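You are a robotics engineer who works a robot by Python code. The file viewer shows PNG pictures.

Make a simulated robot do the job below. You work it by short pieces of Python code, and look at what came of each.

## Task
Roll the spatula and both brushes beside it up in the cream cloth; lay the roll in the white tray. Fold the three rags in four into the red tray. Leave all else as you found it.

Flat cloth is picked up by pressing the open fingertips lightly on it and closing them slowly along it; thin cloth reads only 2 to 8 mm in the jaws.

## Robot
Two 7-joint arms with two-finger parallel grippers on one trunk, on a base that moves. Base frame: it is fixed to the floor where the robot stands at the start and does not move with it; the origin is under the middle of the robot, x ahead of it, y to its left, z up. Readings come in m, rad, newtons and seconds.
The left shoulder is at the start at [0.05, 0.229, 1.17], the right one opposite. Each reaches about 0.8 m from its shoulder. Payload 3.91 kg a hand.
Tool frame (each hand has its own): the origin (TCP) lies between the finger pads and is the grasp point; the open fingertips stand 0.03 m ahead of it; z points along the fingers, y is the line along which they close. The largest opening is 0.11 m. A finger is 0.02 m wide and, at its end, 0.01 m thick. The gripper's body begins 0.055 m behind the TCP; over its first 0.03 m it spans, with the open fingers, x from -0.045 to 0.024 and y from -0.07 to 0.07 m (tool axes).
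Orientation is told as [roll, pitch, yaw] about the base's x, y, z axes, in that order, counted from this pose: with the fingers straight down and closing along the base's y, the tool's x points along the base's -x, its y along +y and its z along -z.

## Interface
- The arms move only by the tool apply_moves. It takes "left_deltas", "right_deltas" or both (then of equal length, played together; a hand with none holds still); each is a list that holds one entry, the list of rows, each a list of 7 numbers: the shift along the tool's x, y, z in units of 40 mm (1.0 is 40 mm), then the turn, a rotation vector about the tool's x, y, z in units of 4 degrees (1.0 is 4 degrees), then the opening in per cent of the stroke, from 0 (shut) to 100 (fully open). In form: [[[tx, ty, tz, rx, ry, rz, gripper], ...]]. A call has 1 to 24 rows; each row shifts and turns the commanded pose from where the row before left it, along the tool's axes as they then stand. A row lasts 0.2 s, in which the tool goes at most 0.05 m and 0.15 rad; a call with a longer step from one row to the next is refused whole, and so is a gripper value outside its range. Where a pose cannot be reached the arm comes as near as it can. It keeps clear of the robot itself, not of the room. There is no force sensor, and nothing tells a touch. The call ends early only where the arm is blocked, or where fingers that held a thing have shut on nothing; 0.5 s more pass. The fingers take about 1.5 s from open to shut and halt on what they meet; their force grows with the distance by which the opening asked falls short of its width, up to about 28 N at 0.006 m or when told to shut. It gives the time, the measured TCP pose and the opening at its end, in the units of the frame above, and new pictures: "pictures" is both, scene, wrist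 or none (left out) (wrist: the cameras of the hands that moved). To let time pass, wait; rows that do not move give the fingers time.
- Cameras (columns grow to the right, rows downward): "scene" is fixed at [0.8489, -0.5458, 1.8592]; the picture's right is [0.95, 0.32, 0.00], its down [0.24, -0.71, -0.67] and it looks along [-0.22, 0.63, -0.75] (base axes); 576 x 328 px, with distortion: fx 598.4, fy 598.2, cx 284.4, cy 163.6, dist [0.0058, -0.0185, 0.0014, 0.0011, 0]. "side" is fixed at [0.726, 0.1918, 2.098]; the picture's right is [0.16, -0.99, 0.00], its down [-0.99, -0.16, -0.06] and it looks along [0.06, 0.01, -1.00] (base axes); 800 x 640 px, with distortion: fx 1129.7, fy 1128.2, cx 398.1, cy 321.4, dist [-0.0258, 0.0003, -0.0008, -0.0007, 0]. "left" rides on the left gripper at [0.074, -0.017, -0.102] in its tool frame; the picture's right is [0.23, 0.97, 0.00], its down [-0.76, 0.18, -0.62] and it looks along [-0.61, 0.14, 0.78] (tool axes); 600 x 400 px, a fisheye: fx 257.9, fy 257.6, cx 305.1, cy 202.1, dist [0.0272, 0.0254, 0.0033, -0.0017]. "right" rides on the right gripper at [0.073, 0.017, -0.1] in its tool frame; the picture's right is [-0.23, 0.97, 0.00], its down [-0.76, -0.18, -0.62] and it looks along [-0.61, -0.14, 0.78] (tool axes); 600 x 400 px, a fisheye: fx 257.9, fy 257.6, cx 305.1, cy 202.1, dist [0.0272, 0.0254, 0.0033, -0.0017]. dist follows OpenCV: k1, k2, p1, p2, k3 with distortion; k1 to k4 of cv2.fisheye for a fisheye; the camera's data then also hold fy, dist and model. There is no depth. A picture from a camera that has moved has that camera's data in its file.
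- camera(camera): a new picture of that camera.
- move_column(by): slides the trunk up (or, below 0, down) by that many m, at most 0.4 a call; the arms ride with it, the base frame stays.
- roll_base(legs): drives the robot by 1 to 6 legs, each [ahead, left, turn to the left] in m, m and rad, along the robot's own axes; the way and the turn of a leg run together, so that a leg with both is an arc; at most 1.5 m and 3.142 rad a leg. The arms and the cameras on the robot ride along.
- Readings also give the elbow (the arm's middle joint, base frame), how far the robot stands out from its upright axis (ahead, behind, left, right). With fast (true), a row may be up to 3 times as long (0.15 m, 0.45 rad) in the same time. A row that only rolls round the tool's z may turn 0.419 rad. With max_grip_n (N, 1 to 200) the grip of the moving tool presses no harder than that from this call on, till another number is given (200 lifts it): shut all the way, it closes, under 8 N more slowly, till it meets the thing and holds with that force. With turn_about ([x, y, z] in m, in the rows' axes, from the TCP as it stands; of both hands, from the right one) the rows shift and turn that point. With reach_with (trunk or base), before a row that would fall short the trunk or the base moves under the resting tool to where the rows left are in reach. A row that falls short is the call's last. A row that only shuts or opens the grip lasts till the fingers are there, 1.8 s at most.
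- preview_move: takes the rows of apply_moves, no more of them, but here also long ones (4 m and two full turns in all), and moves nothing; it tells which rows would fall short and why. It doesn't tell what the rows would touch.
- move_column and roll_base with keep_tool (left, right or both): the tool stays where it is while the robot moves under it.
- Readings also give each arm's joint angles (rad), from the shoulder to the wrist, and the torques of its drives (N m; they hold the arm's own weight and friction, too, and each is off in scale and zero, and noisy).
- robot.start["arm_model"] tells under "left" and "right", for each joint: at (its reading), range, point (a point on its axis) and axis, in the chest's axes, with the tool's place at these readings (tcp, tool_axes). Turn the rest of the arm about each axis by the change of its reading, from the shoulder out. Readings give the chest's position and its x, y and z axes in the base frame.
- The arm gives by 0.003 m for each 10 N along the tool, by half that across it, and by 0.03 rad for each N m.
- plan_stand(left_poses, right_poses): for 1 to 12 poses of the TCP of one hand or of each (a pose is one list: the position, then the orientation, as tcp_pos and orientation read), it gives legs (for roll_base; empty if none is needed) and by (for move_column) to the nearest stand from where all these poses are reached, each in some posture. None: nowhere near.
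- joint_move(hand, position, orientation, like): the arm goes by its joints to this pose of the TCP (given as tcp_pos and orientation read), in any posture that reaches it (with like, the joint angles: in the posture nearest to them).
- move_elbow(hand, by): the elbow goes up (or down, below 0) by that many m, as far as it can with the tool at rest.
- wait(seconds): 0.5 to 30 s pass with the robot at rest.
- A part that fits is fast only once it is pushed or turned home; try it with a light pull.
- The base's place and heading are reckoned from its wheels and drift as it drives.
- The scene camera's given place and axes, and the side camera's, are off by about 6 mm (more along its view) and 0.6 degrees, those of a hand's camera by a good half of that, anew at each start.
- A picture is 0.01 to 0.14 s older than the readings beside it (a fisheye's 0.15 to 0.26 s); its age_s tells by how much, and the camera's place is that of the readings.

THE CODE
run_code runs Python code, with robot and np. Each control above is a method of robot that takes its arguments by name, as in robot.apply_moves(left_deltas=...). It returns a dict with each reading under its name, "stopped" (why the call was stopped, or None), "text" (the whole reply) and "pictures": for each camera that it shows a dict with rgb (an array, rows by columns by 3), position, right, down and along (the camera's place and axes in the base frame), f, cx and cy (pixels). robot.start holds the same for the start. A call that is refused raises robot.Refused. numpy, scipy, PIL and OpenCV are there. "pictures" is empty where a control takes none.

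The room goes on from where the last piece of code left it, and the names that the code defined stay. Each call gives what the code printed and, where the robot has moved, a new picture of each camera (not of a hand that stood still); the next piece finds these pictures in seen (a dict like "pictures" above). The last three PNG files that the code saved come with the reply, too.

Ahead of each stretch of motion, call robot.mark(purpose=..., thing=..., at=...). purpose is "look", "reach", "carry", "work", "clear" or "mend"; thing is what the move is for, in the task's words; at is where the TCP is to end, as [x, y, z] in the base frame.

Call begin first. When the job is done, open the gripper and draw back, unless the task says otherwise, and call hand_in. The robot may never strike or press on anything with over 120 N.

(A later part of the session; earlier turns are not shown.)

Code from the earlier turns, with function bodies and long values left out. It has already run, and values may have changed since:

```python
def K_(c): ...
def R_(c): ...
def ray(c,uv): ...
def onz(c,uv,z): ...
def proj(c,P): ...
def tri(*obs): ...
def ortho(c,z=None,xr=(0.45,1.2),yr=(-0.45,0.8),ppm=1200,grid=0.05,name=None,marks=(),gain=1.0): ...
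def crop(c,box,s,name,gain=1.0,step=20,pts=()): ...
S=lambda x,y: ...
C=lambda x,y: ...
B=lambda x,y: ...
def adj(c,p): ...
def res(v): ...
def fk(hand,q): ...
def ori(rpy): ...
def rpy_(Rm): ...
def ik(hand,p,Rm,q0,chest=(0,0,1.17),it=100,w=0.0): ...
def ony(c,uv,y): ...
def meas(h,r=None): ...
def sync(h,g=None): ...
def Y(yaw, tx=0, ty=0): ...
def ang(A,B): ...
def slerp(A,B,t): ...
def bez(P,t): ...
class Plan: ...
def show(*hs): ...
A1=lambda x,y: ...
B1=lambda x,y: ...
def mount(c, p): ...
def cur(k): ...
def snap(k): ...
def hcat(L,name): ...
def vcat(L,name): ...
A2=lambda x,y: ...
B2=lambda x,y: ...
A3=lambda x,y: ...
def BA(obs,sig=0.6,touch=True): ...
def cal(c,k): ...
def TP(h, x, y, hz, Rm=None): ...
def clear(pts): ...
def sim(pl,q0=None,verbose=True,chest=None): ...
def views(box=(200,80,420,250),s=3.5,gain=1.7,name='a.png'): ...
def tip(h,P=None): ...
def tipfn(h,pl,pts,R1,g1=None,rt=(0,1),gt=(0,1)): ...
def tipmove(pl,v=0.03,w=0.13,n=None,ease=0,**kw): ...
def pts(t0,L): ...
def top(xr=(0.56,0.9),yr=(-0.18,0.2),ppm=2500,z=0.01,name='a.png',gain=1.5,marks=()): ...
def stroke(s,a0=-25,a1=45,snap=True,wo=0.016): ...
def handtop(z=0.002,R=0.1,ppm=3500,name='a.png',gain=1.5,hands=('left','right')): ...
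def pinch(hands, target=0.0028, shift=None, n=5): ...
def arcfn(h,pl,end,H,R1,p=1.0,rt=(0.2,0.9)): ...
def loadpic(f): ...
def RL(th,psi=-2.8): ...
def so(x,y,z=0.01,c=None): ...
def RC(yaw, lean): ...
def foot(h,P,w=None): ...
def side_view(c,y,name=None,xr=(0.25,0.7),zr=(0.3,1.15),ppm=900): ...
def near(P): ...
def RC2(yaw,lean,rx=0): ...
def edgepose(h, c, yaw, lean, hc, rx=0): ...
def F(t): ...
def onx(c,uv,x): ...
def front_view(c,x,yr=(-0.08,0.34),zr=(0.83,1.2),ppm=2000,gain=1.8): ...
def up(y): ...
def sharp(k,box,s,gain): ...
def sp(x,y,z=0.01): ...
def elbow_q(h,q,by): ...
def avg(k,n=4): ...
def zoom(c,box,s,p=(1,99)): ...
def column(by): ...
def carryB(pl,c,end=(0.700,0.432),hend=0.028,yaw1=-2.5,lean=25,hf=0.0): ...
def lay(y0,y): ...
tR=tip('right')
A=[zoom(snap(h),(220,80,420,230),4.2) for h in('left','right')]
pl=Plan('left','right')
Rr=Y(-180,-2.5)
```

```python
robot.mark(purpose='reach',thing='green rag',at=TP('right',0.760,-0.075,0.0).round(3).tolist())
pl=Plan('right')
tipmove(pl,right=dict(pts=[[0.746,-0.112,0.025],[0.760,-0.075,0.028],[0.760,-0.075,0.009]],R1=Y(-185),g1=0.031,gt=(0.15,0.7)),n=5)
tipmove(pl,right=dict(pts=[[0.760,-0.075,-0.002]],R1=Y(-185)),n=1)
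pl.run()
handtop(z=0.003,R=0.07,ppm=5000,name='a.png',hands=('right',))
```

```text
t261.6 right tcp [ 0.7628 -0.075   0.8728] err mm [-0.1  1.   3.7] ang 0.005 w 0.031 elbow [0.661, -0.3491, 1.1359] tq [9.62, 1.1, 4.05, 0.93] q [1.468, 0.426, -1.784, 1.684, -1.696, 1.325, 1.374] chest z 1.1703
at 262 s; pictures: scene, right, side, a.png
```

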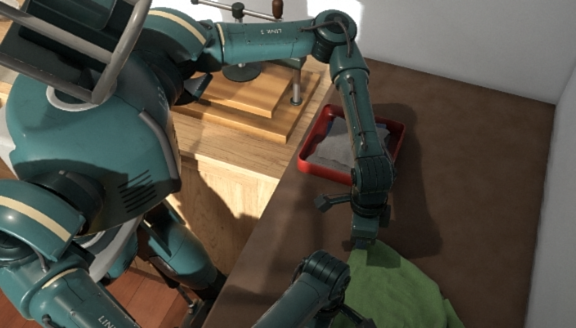

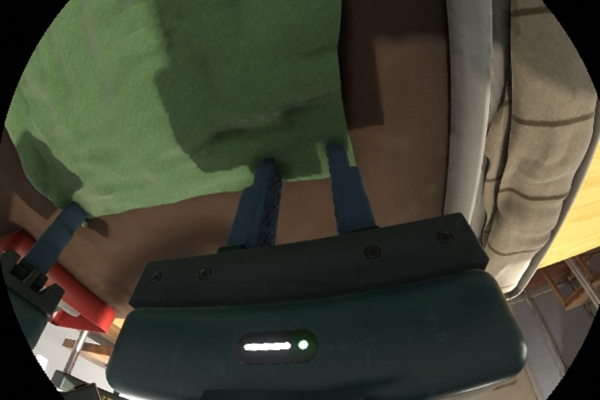

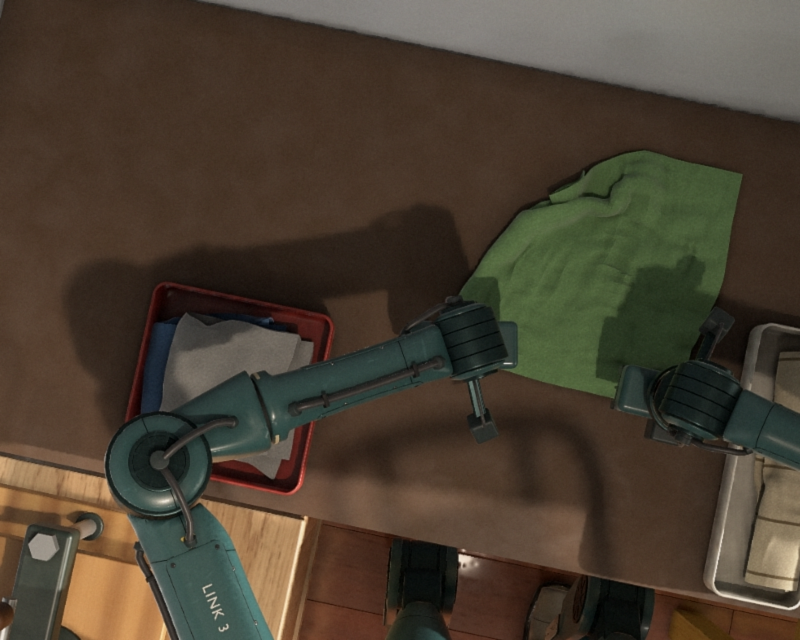

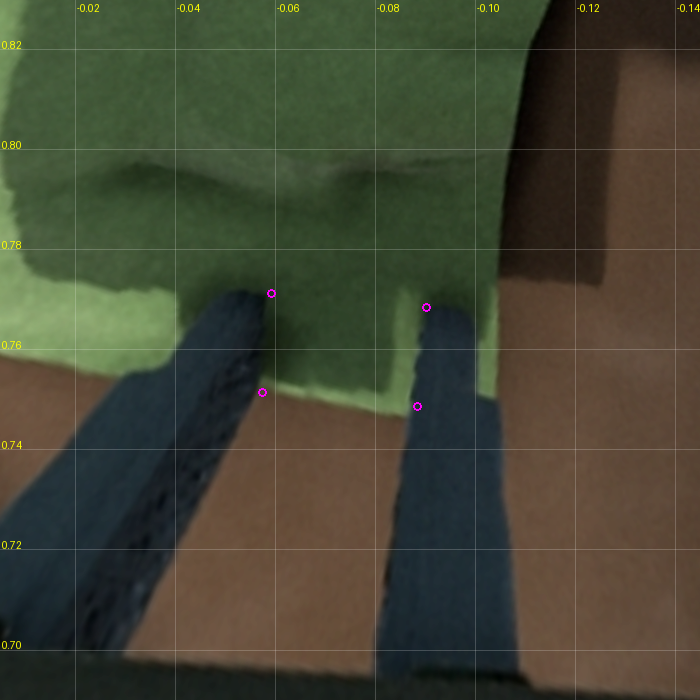

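```python
pl=Plan('left','right').to(n=4,left=dict(d=[-0.002,-0.015,0.012],R=Y(0)),right=dict(g=0.012)).to(n=1,right=dict(g=0))
r=pl.run()
zoom(snap('right'),(200,80,420,250),4).save('b.png')
print(tip('left'),tip('right'))
```

```text
t267.9 left tcp [0.7755 0.1323 0.8769] err mm [-0.2  0.5  0.2] ang 0.005 w 0.003 elbow [0.635, 0.3851, 1.1472] tq [13.03, 0.26, 5.14, -0.25] q [1.499, 0.625, -1.806, 1.733, 1.47, -1.309, 1.131] chest z 1.1701
t267.9 right tcp [ 0.7633 -0.0751  0.8728] err mm [0.4 0.9 3.7] ang 0.007 w 0.0027 elbow [0.661, -0.3491, 1.1359] tq [9.47, 0.75, 3.59, 0.44] q [1.47, 0.428, -1.782, 1.686, -1.696, 1.325, 1.374] chest z 1.1701
[0.777  0.1315 0.0108] [ 0.76  -0.075 -0.002]
at 268 s; pictures: scene, right, left, side, b.png
```

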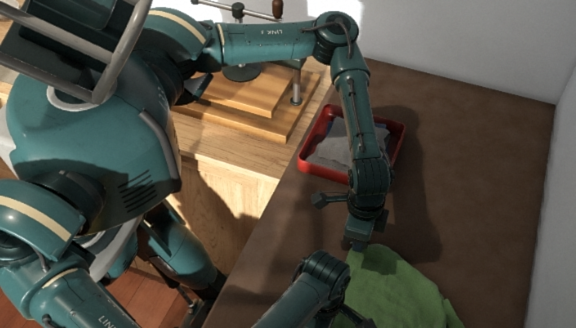

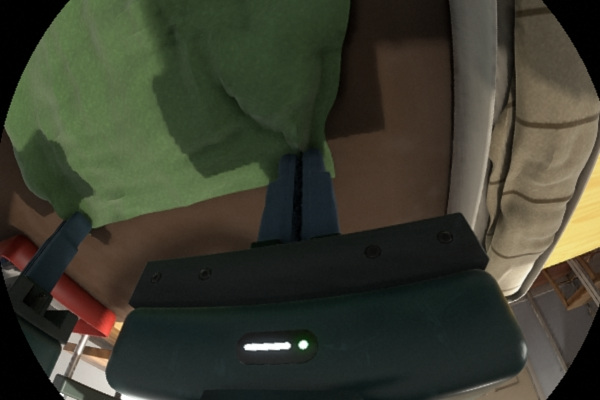

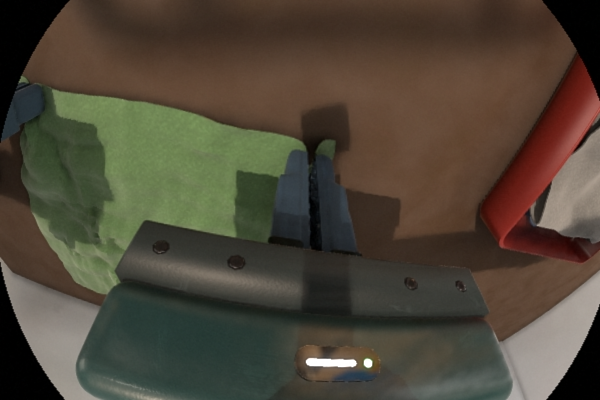

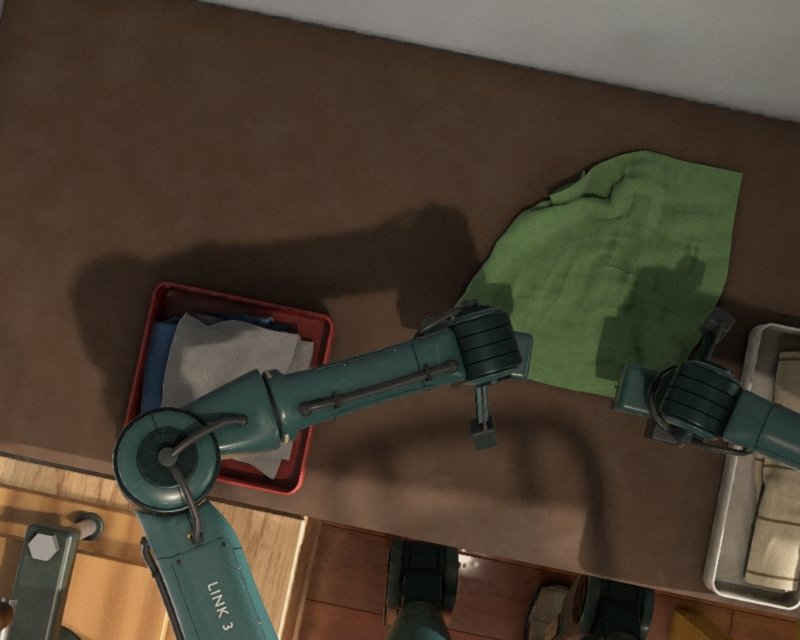

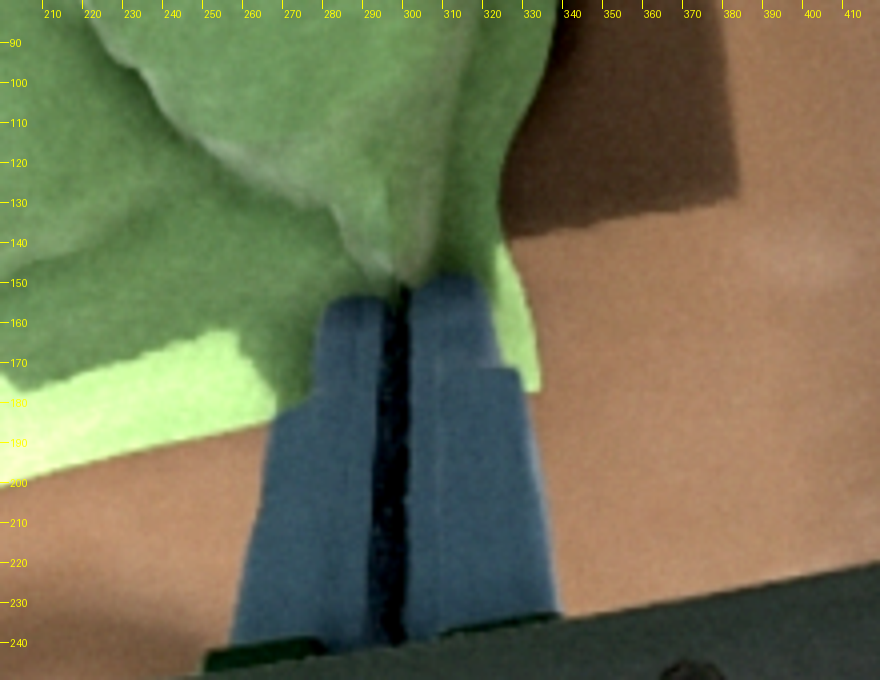

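```python
robot.mark(purpose='work',thing='green rag: lift to hang flat',at=TP('left',0.625,0.150,0.295).round(3).tolist())
pl=Plan('left','right')
tipmove(pl,left=dict(pts=[[0.777,0.134,0.15],[0.72,0.150,0.295],[0.625,0.150,0.295]],R1=RC(0,0)),right=dict(pts=[[0.765,-0.070,0.15],[0.718,-0.054,0.295],[0.625,-0.054,0.295]],R1=RC(-180,0)),v=0.03,w=0.1,ease=0.8)
_=sim(pl); r_=pl.preview()
print(np.round([np.linalg.norm(tip('left',a)-tip('right',b)) for a,b in zip(pl.P['left'],pl.P['right'])],3))
if 'every row is in reach' in r_['text']:
    r=pl.run()
    zoom(snap('scene'),(180,80,420,328),4).save('a.png')
    zoom(snap('left'),(60,30,370,180),5.5).save('b.png'); zoom(snap('right'),(70,20,370,230),5).save('c.png')
```

```text
left ik err 0.0000 joint margin 0.23 press clearance 0.124 end q [ 2.07  0.83 -1.43  2.18  2.15 -1.78  1.43] elbow [0.567  0.4368 1.2791]
right ik err 0.0001 joint margin 0.25 press clearance 9.000 end q [ 2.    0.43 -1.36  1.99 -1.05  1.74  1.65] elbow [ 0.6343 -0.3491  1.2947]
15 rows; preview (every 1): every row is in reach
[0.208 0.207 0.207 0.206 0.206 0.206 0.205 0.205 0.205 0.204 0.204 0.204 0.204 0.204 0.204 0.204]
t271.4 left tcp [0.6253 0.1506 1.161 ] err mm [1.6 0.3 0.1] ang 0.004 w 0.003 elbow [0.5669, 0.437, 1.28] tq [7.84, -2.03, 3.76, -4.05] q [2.073, 0.838, -1.44, 2.18, 2.15, -1.772, 1.428] chest z 1.1707
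t271.4 right tcp [ 0.6277 -0.0555  1.1665] err mm [-0.2 -0.5  0.4] ang 0.006 w 0.0023 elbow [0.6349, -0.3509, 1.2951] tq [9.16, 0.87, 5.14, -2.6] q [1.998, 0.435, -1.358, 2.0, -1.049, 1.738, 1.658] chest z 1.1707
at 274 s; pictures: scene, right, left, side, a.png, b.png, c.png
```

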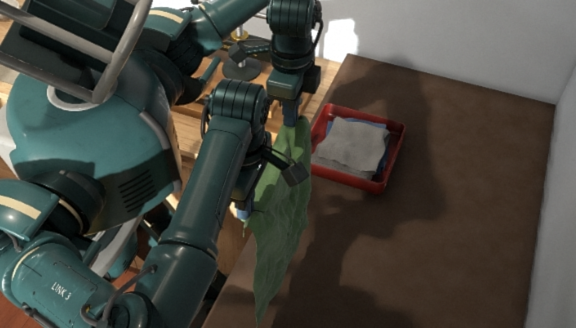

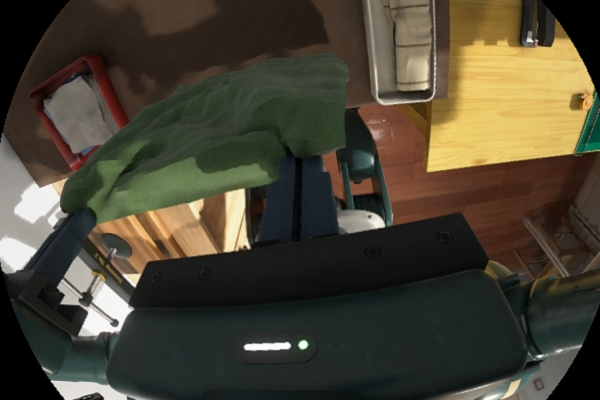

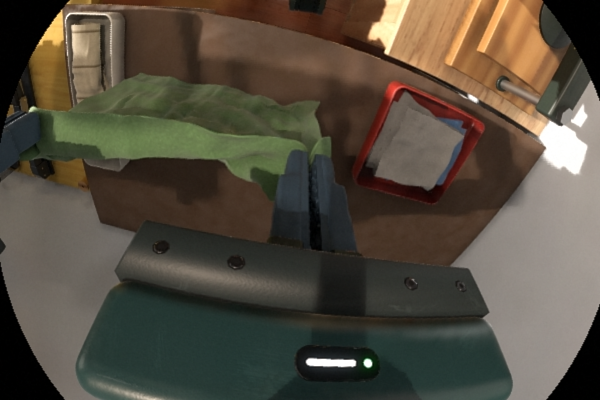

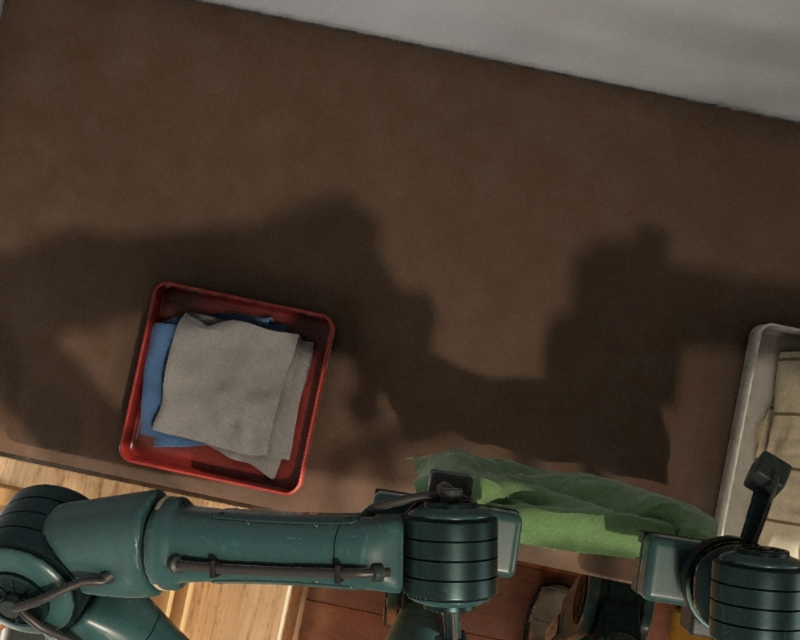

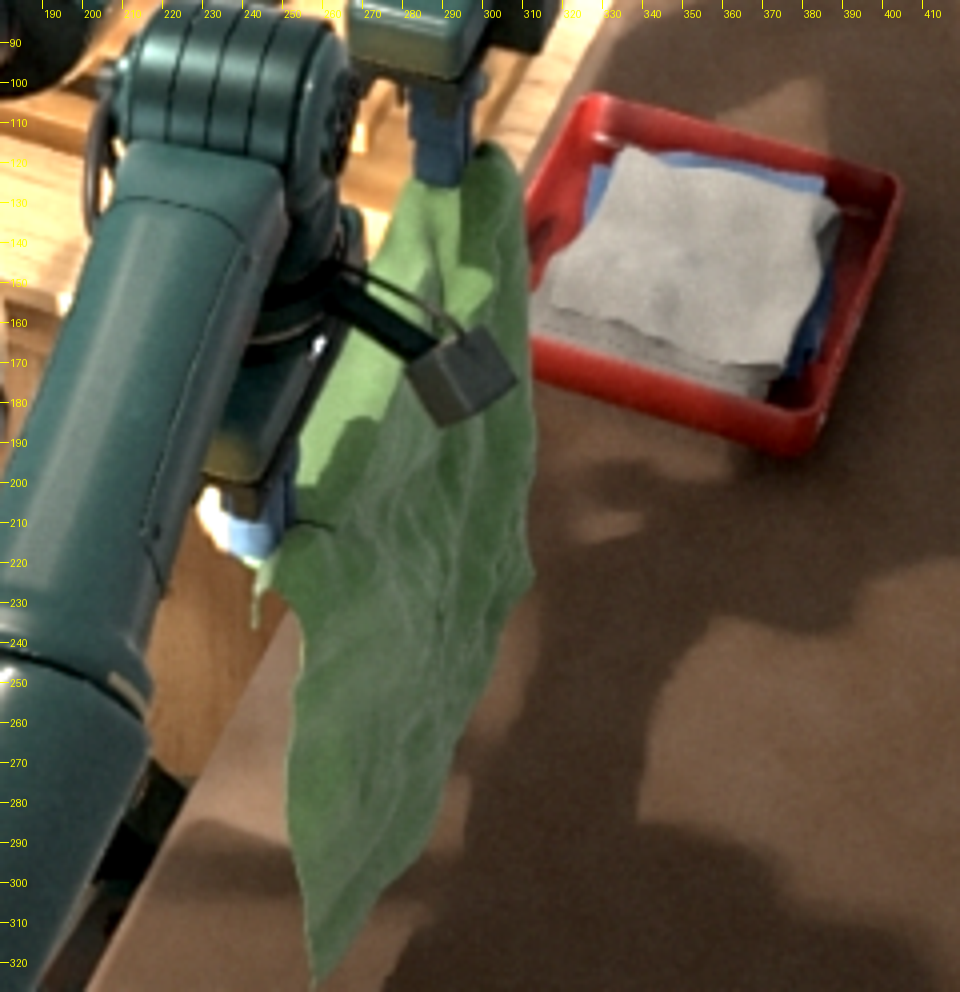

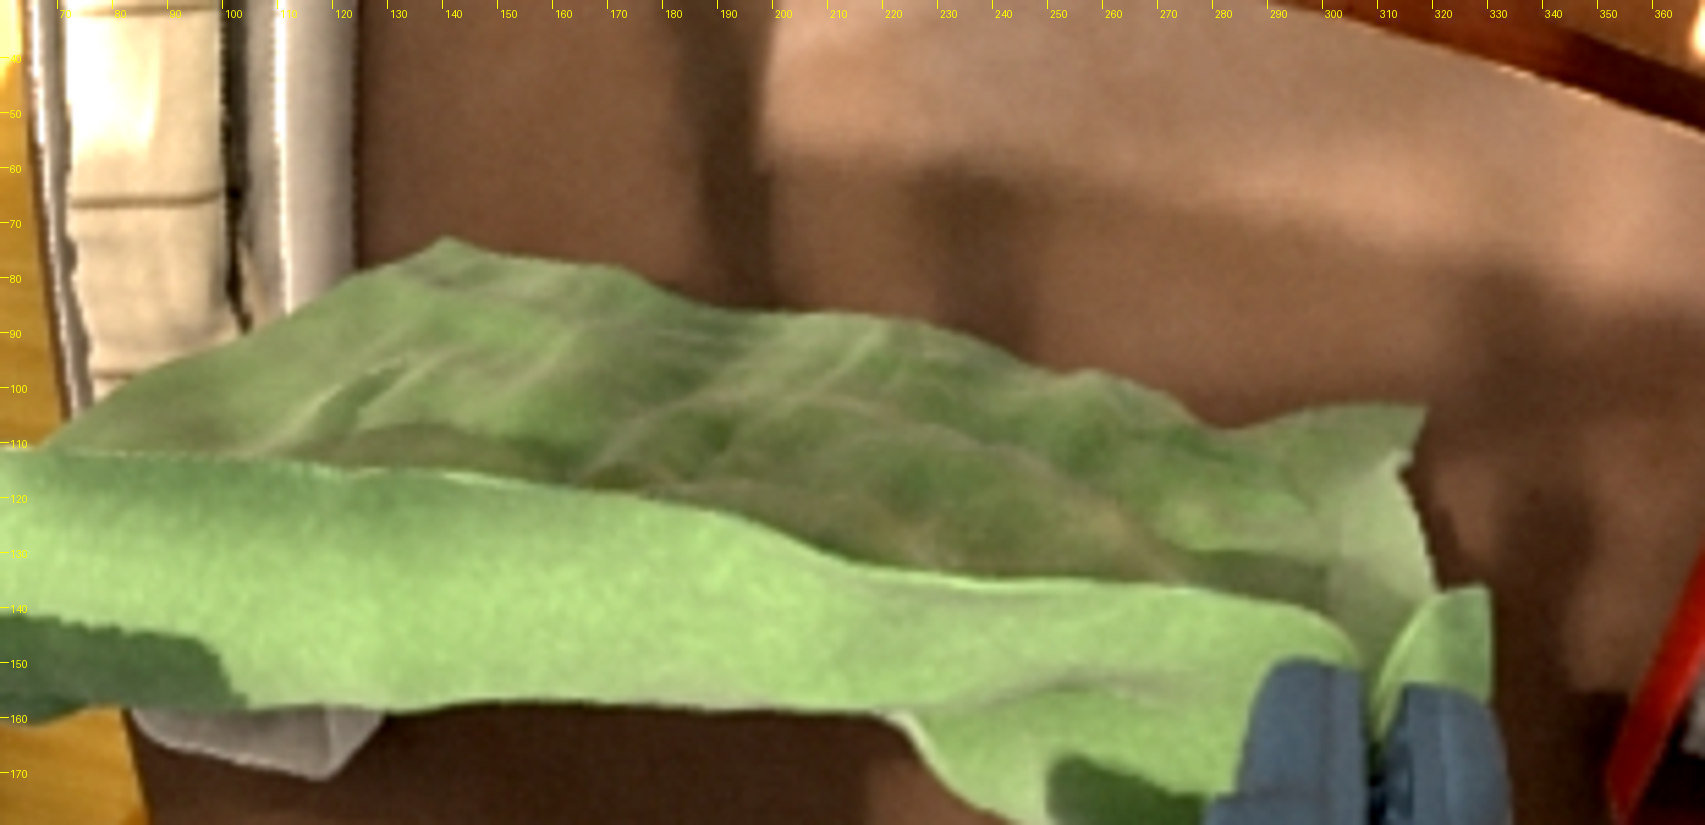

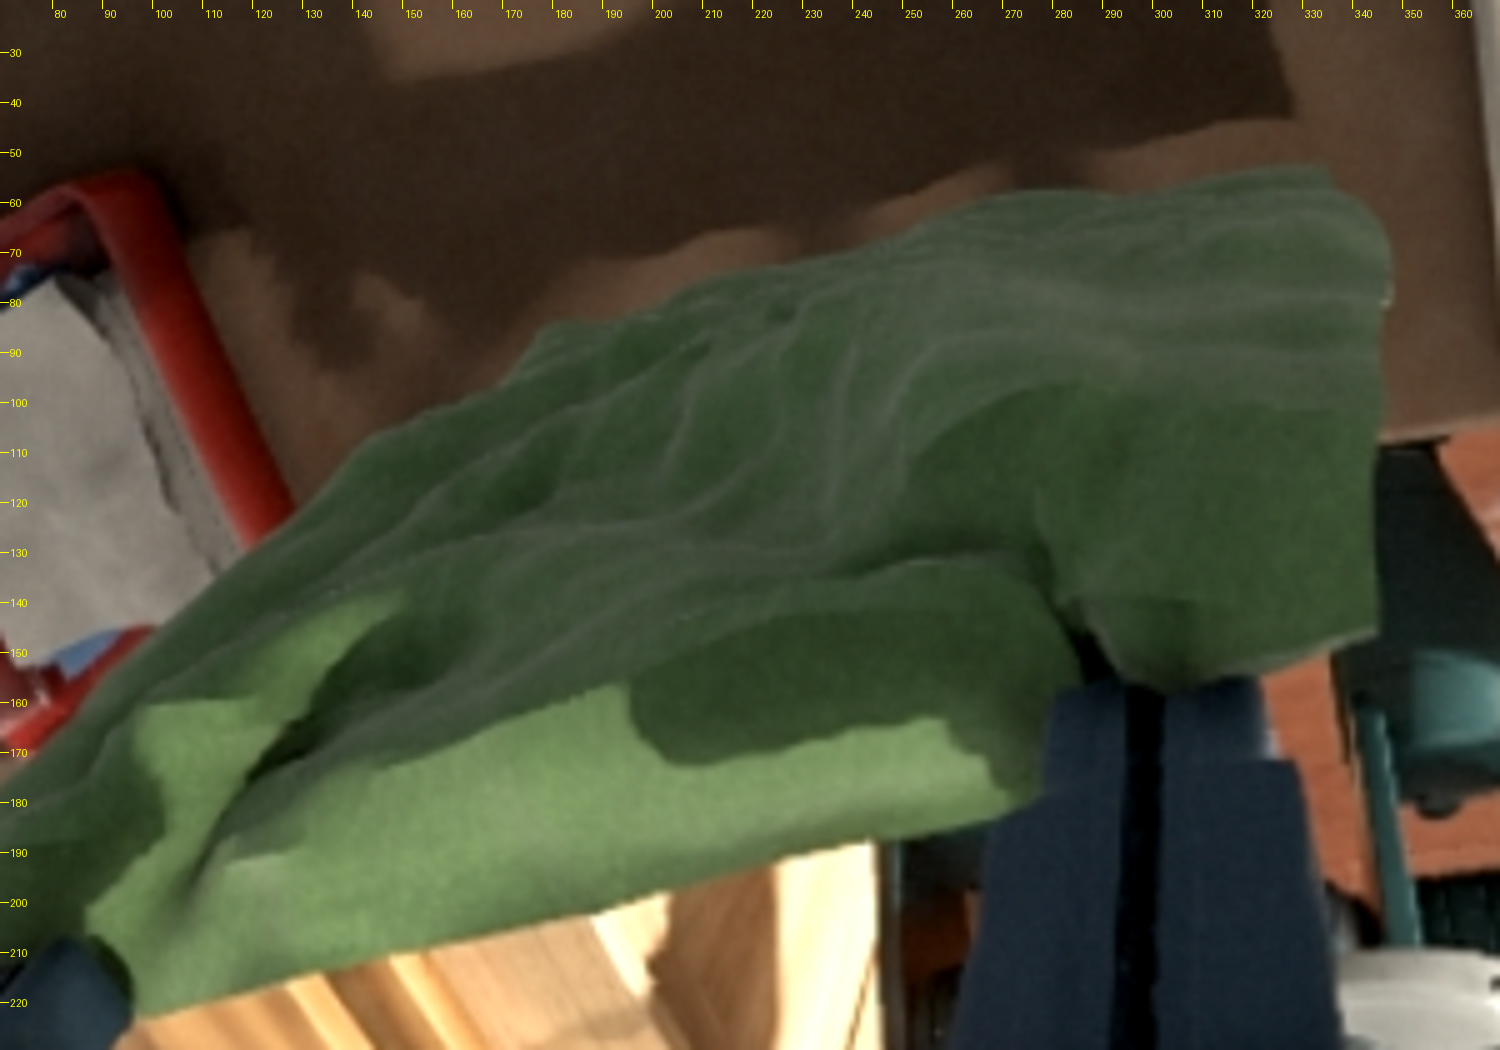

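```python
robot.mark(purpose='work',thing='green rag: lay the free half flat',at=TP('left',0.835,0.152,0.10).round(3).tolist())
pl=Plan('left','right')
def lay(y0,y): return [[0.645,y0,0.235],[0.725,y,0.13],[0.835,y,0.10]]
tipmove(pl,left=dict(pts=lay(0.150,0.152),R1=RC(0,-10)),right=dict(pts=lay(-0.054,-0.052),R1=RC(-180,10)),v=0.022,w=0.1,ease=0.6)
_=sim(pl); r=pl.run()
top(xr=(0.58,0.92),yr=(-0.17,0.25),z=0.003,ppm=3000,name='a.png',marks=[tip('left'),tip('right')],gain=1.8)
```

```text
left ik err 0.0001 joint margin 0.24 press clearance 0.109 end q [ 1.62  0.52 -1.71  1.34  1.77 -1.59  0.81] elbow [0.6525 0.356  1.1817]
right ik err 0.0001 joint margin 0.26 press clearance 9.000 end q [ 1.59  0.2  -1.64  1.14 -1.39  1.62  0.93] elbow [ 0.6809 -0.2811  1.174 ]
t277.8 left tcp [0.8388 0.1525 0.9642] err mm [-0.1  0.2 -1.2] ang 0.006 w 0.003 elbow [0.6518, 0.3558, 1.181] tq [15.42, 0.62, 4.86, -1.07] q [1.616, 0.517, -1.709, 1.333, 1.768, -1.588, 0.808] chest z 1.1704
t277.8 right tcp [ 0.843  -0.0529  0.9702] err mm [-0.1  0.1 -0.4] ang 0.006 w 0.0023 elbow [0.681, -0.2819, 1.1719] tq [14.63, 1.62, 5.48, -0.04] q [1.58, 0.206, -1.632, 1.136, -1.396, 1.621, 0.927] chest z 1.1704
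at 278 s; pictures: scene, right, left, side, a.png
```

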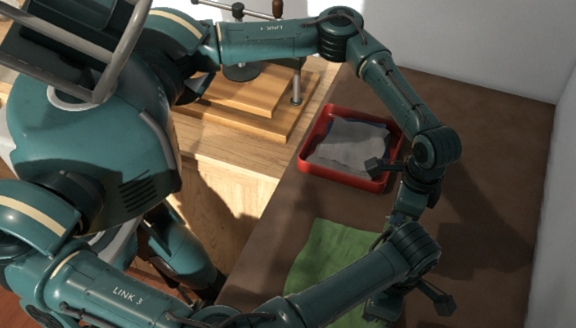

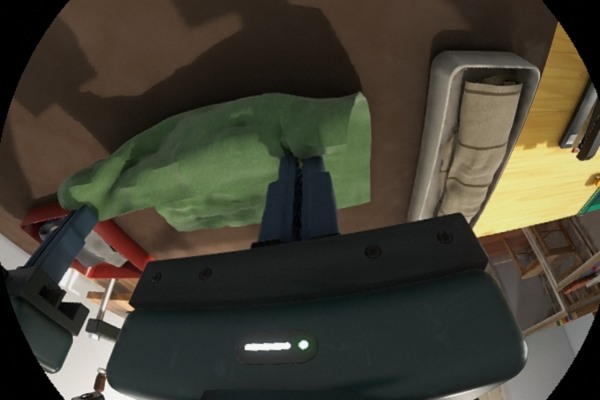

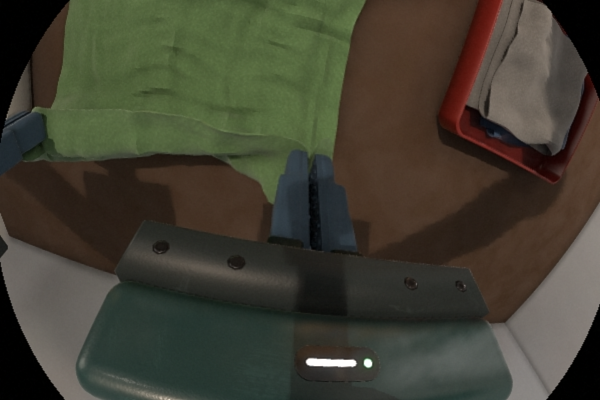

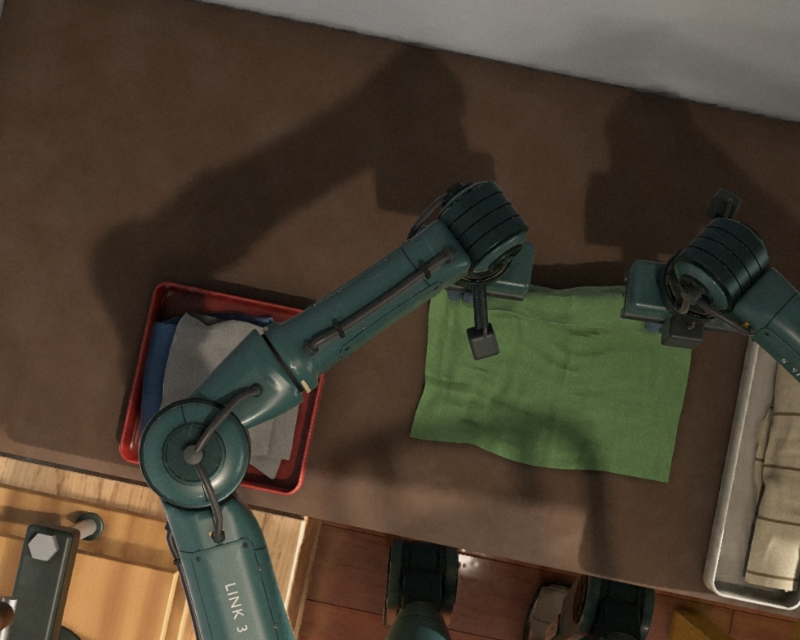

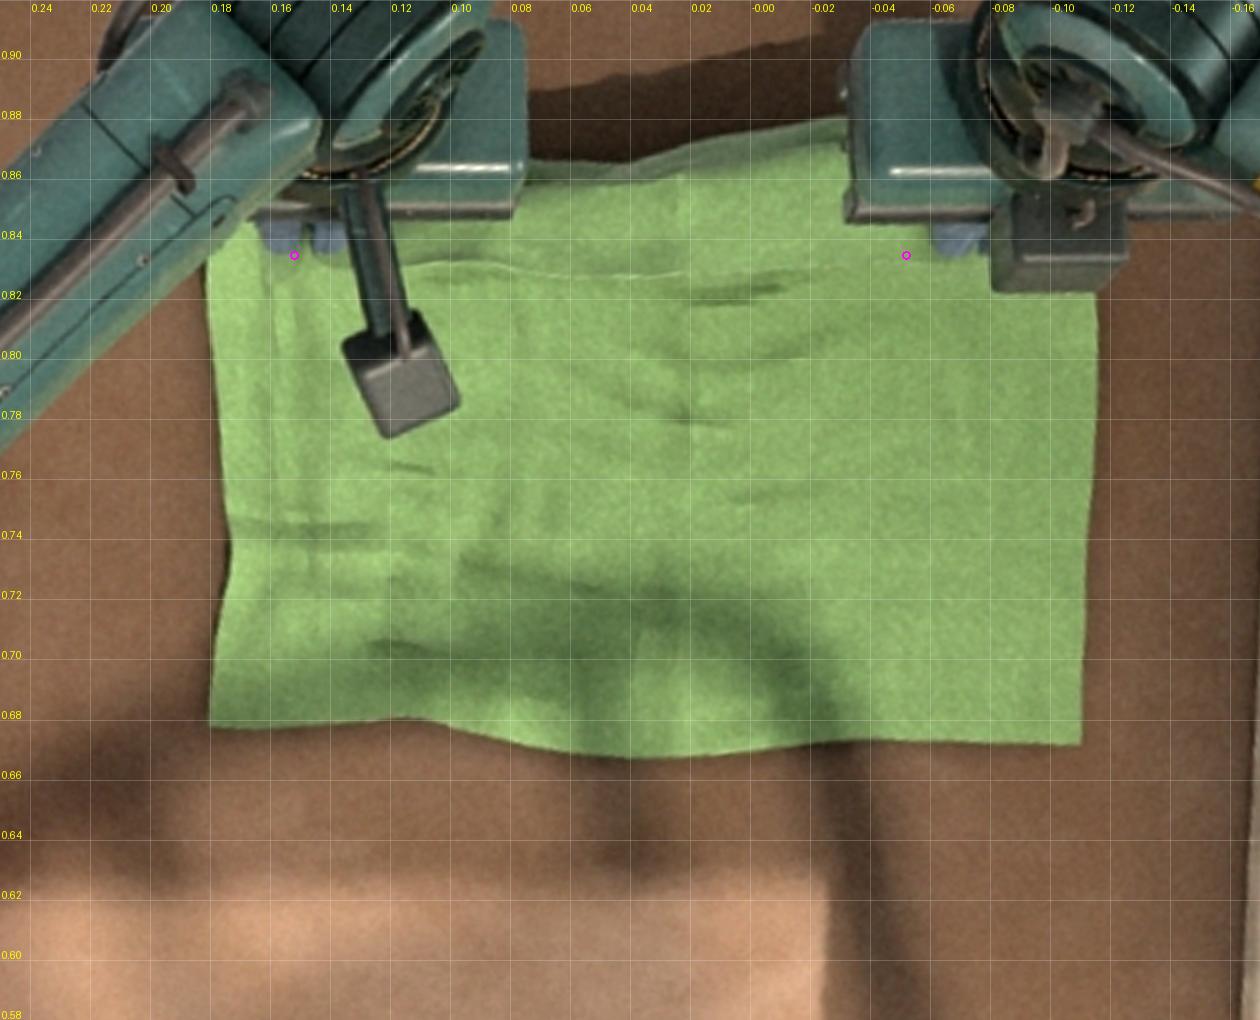

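```python
robot.mark(purpose='work',thing='green rag: first fold',at=TP('left',0.689,0.137,0.016).round(3).tolist())
pl=Plan('left','right')
tipmove(pl,left=dict(pts=[[0.785,0.146,0.11],[0.708,0.138,0.07],[0.689,0.137,0.018]],R1=RC(-1,0)),right=dict(pts=[[0.782,-0.058,0.11],[0.702,-0.066,0.07],[0.682,-0.067,0.018]],R1=RC(-181,0)),v=0.02,w=0.1,ease=0.6)
_=sim(pl); r=pl.run()
top(xr=(0.6,0.88),yr=(-0.18,0.22),z=0.003,ppm=3000,name='a.png',marks=[tip('left'),tip('right')],gain=1.7)
handtop(z=0.005,R=0.09,ppm=4500,gain=1.9,name='b.png')
hcat([zoom(avg('left'),(5,60,105,180),7),zoom(avg('right'),(40,160,140,280),7)],'c.png')
```

```text
left ik err 0.0000 joint margin 0.42 press clearance 0.102 end q [ 1.52  0.75 -1.85  2.1   1.38 -1.32  1.36] elbow [0.6121 0.4175 1.1525]
right ik err 0.0001 joint margin 0.38 press clearance 9.000 end q [ 1.49  0.47 -1.79  1.99 -1.74  1.37  1.56] elbow [ 0.6572 -0.3604  1.1429]
t280.7 left tcp [0.6876 0.1372 0.884 ] err mm [-0.1 -0.1  0.1] ang 0.005 w 0.003 elbow [0.6122, 0.417, 1.1518] tq [10.46, -0.11, 4.62, 0.0] q [1.515, 0.75, -1.847, 2.094, 1.375, -1.323, 1.36] chest z 1.1706
t280.7 right tcp [ 0.6848 -0.0677  0.8887] err mm [-0.1  0.3 -0.4] ang 0.009 w 0.0023 elbow [0.6572, -0.3609, 1.1442] tq [10.95, 0.41, 5.74, 0.64] q [1.492, 0.471, -1.796, 1.988, -1.742, 1.353, 1.56] chest z 1.1706
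at 281 s; pictures: scene, right, left, side, a.png, b.png, c.png
```

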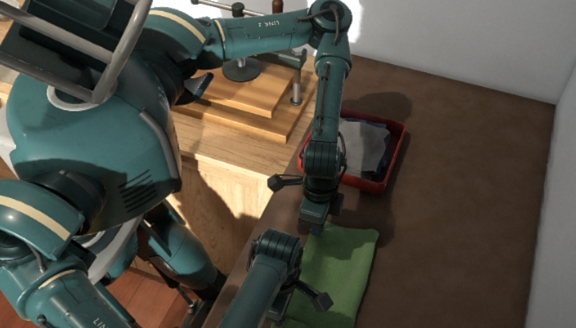

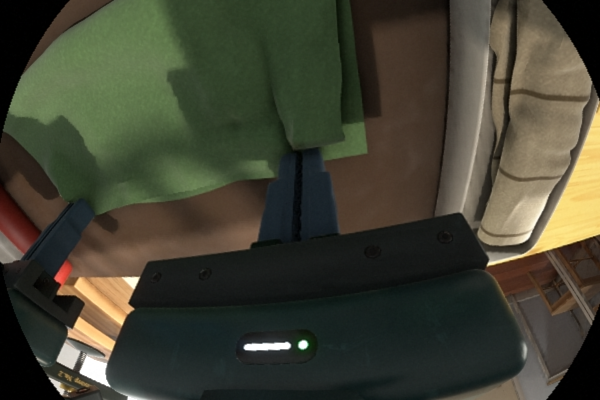

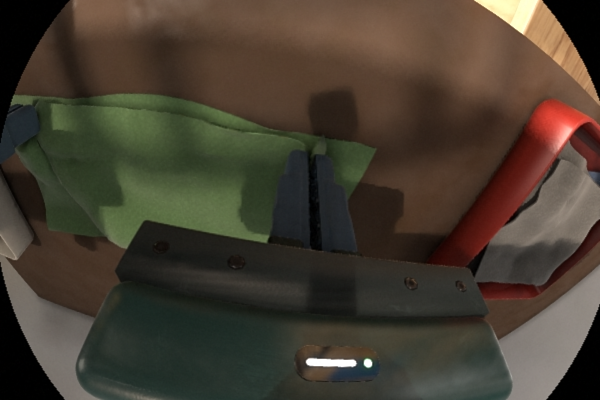

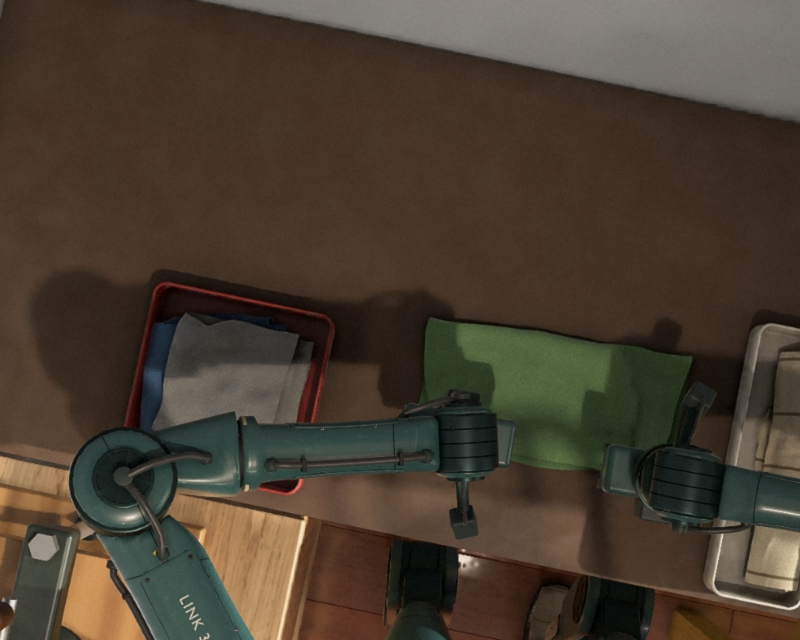

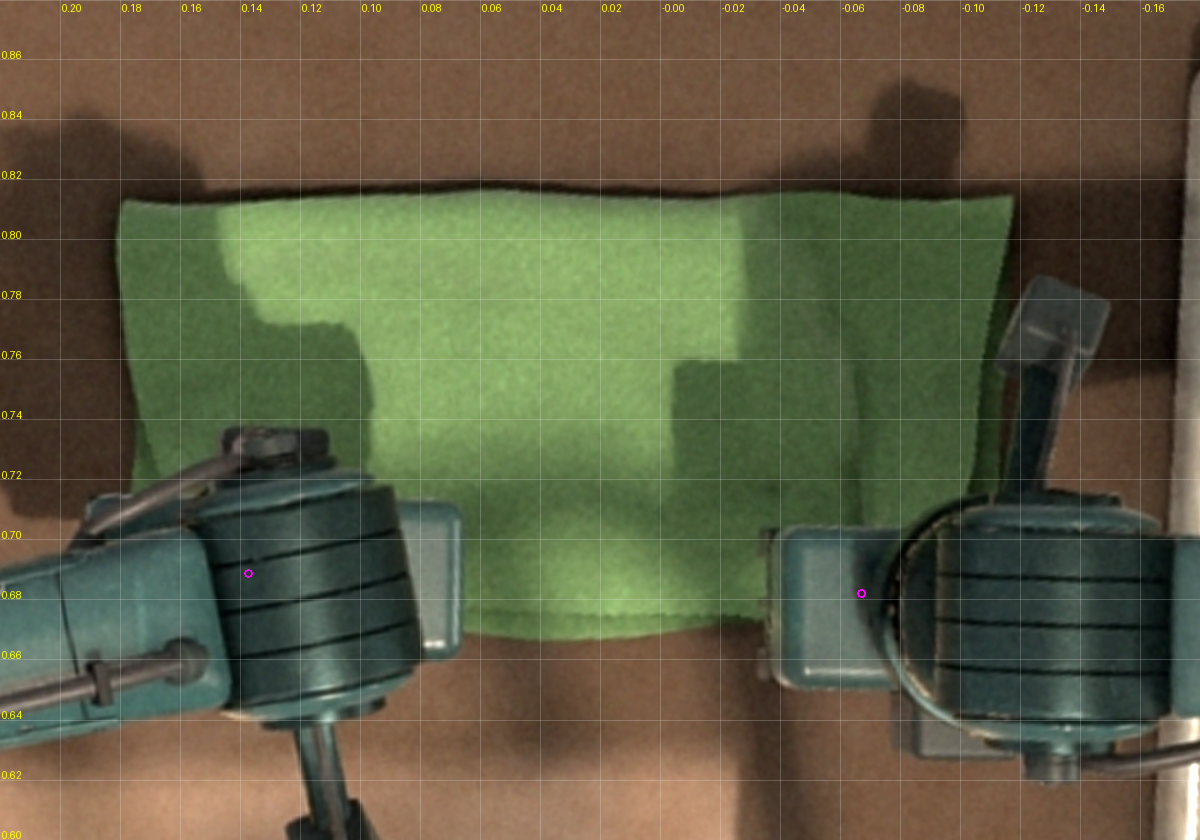

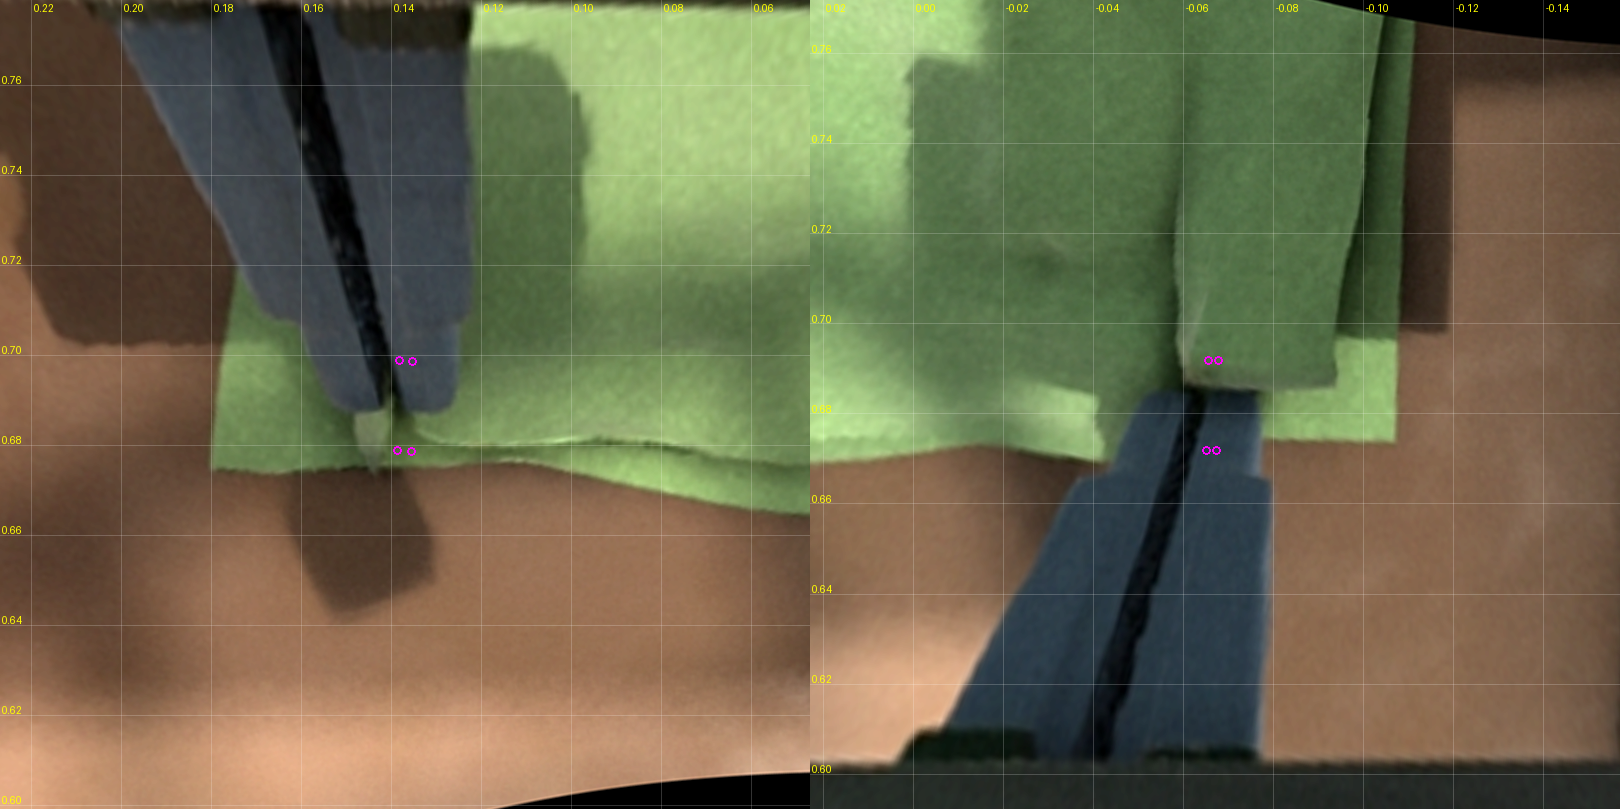

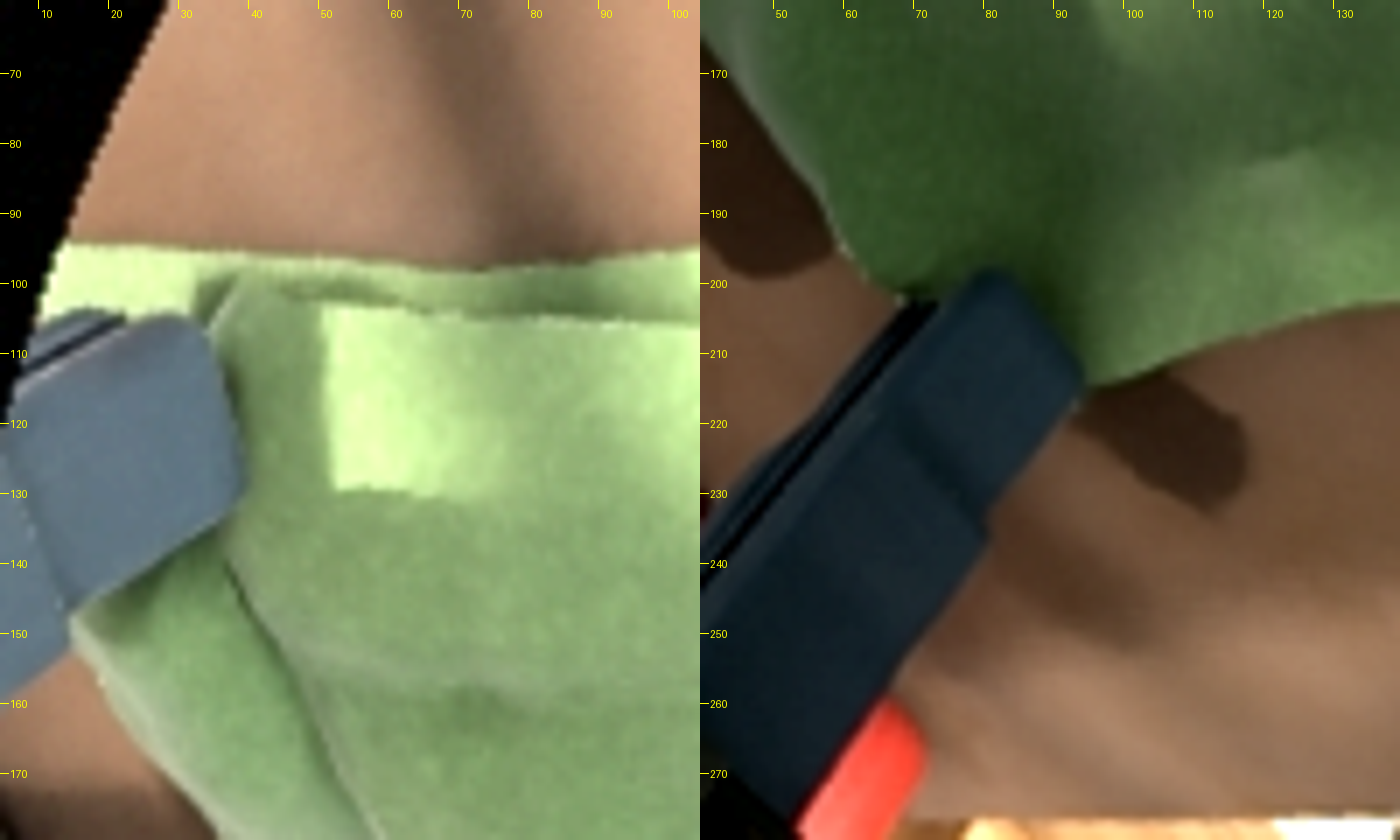

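```python
pl=Plan('left','right')
tipmove(pl,left=dict(pts=[[0.688,0.135,0.011],[0.688,0.128,0.006]],R1=Y(-1)),right=dict(pts=[[0.682,-0.065,0.011],[0.682,-0.058,0.006]],R1=Y(-181)),n=3)
tipmove(pl,left=dict(pts=[[0.688,0.128,0.001]],R1=Y(-1)),right=dict(pts=[[0.682,-0.058,-0.0005]],R1=Y(-181)),n=1)
pl.run()
A=[zoom(snap(h),(220,80,420,230),4.2) for h in('left','right')]; hcat(A,'a.png')
```

```text
t282.0 left tcp [0.687  0.128  0.8702] err mm [ 0.3 -0.3  3.3] ang 0.002 w 0.003 elbow [0.6199, 0.407, 1.1481] tq [7.52, -0.05, 2.41, -0.17] q [1.511, 0.709, -1.885, 2.072, 1.356, -1.288, 1.386] chest z 1.1688
t282.0 right tcp [ 0.6845 -0.0583  0.8734] err mm [-0.4  0.7  2.8] ang 0.009 w 0.0023 elbow [0.6601, -0.3511, 1.1331] tq [8.89, 0.7, 3.86, 1.23] q [1.464, 0.435, -1.81, 1.953, -1.772, 1.339, 1.573] chest z 1.1688
at 282 s; pictures: scene, right, left, side, a.png
```

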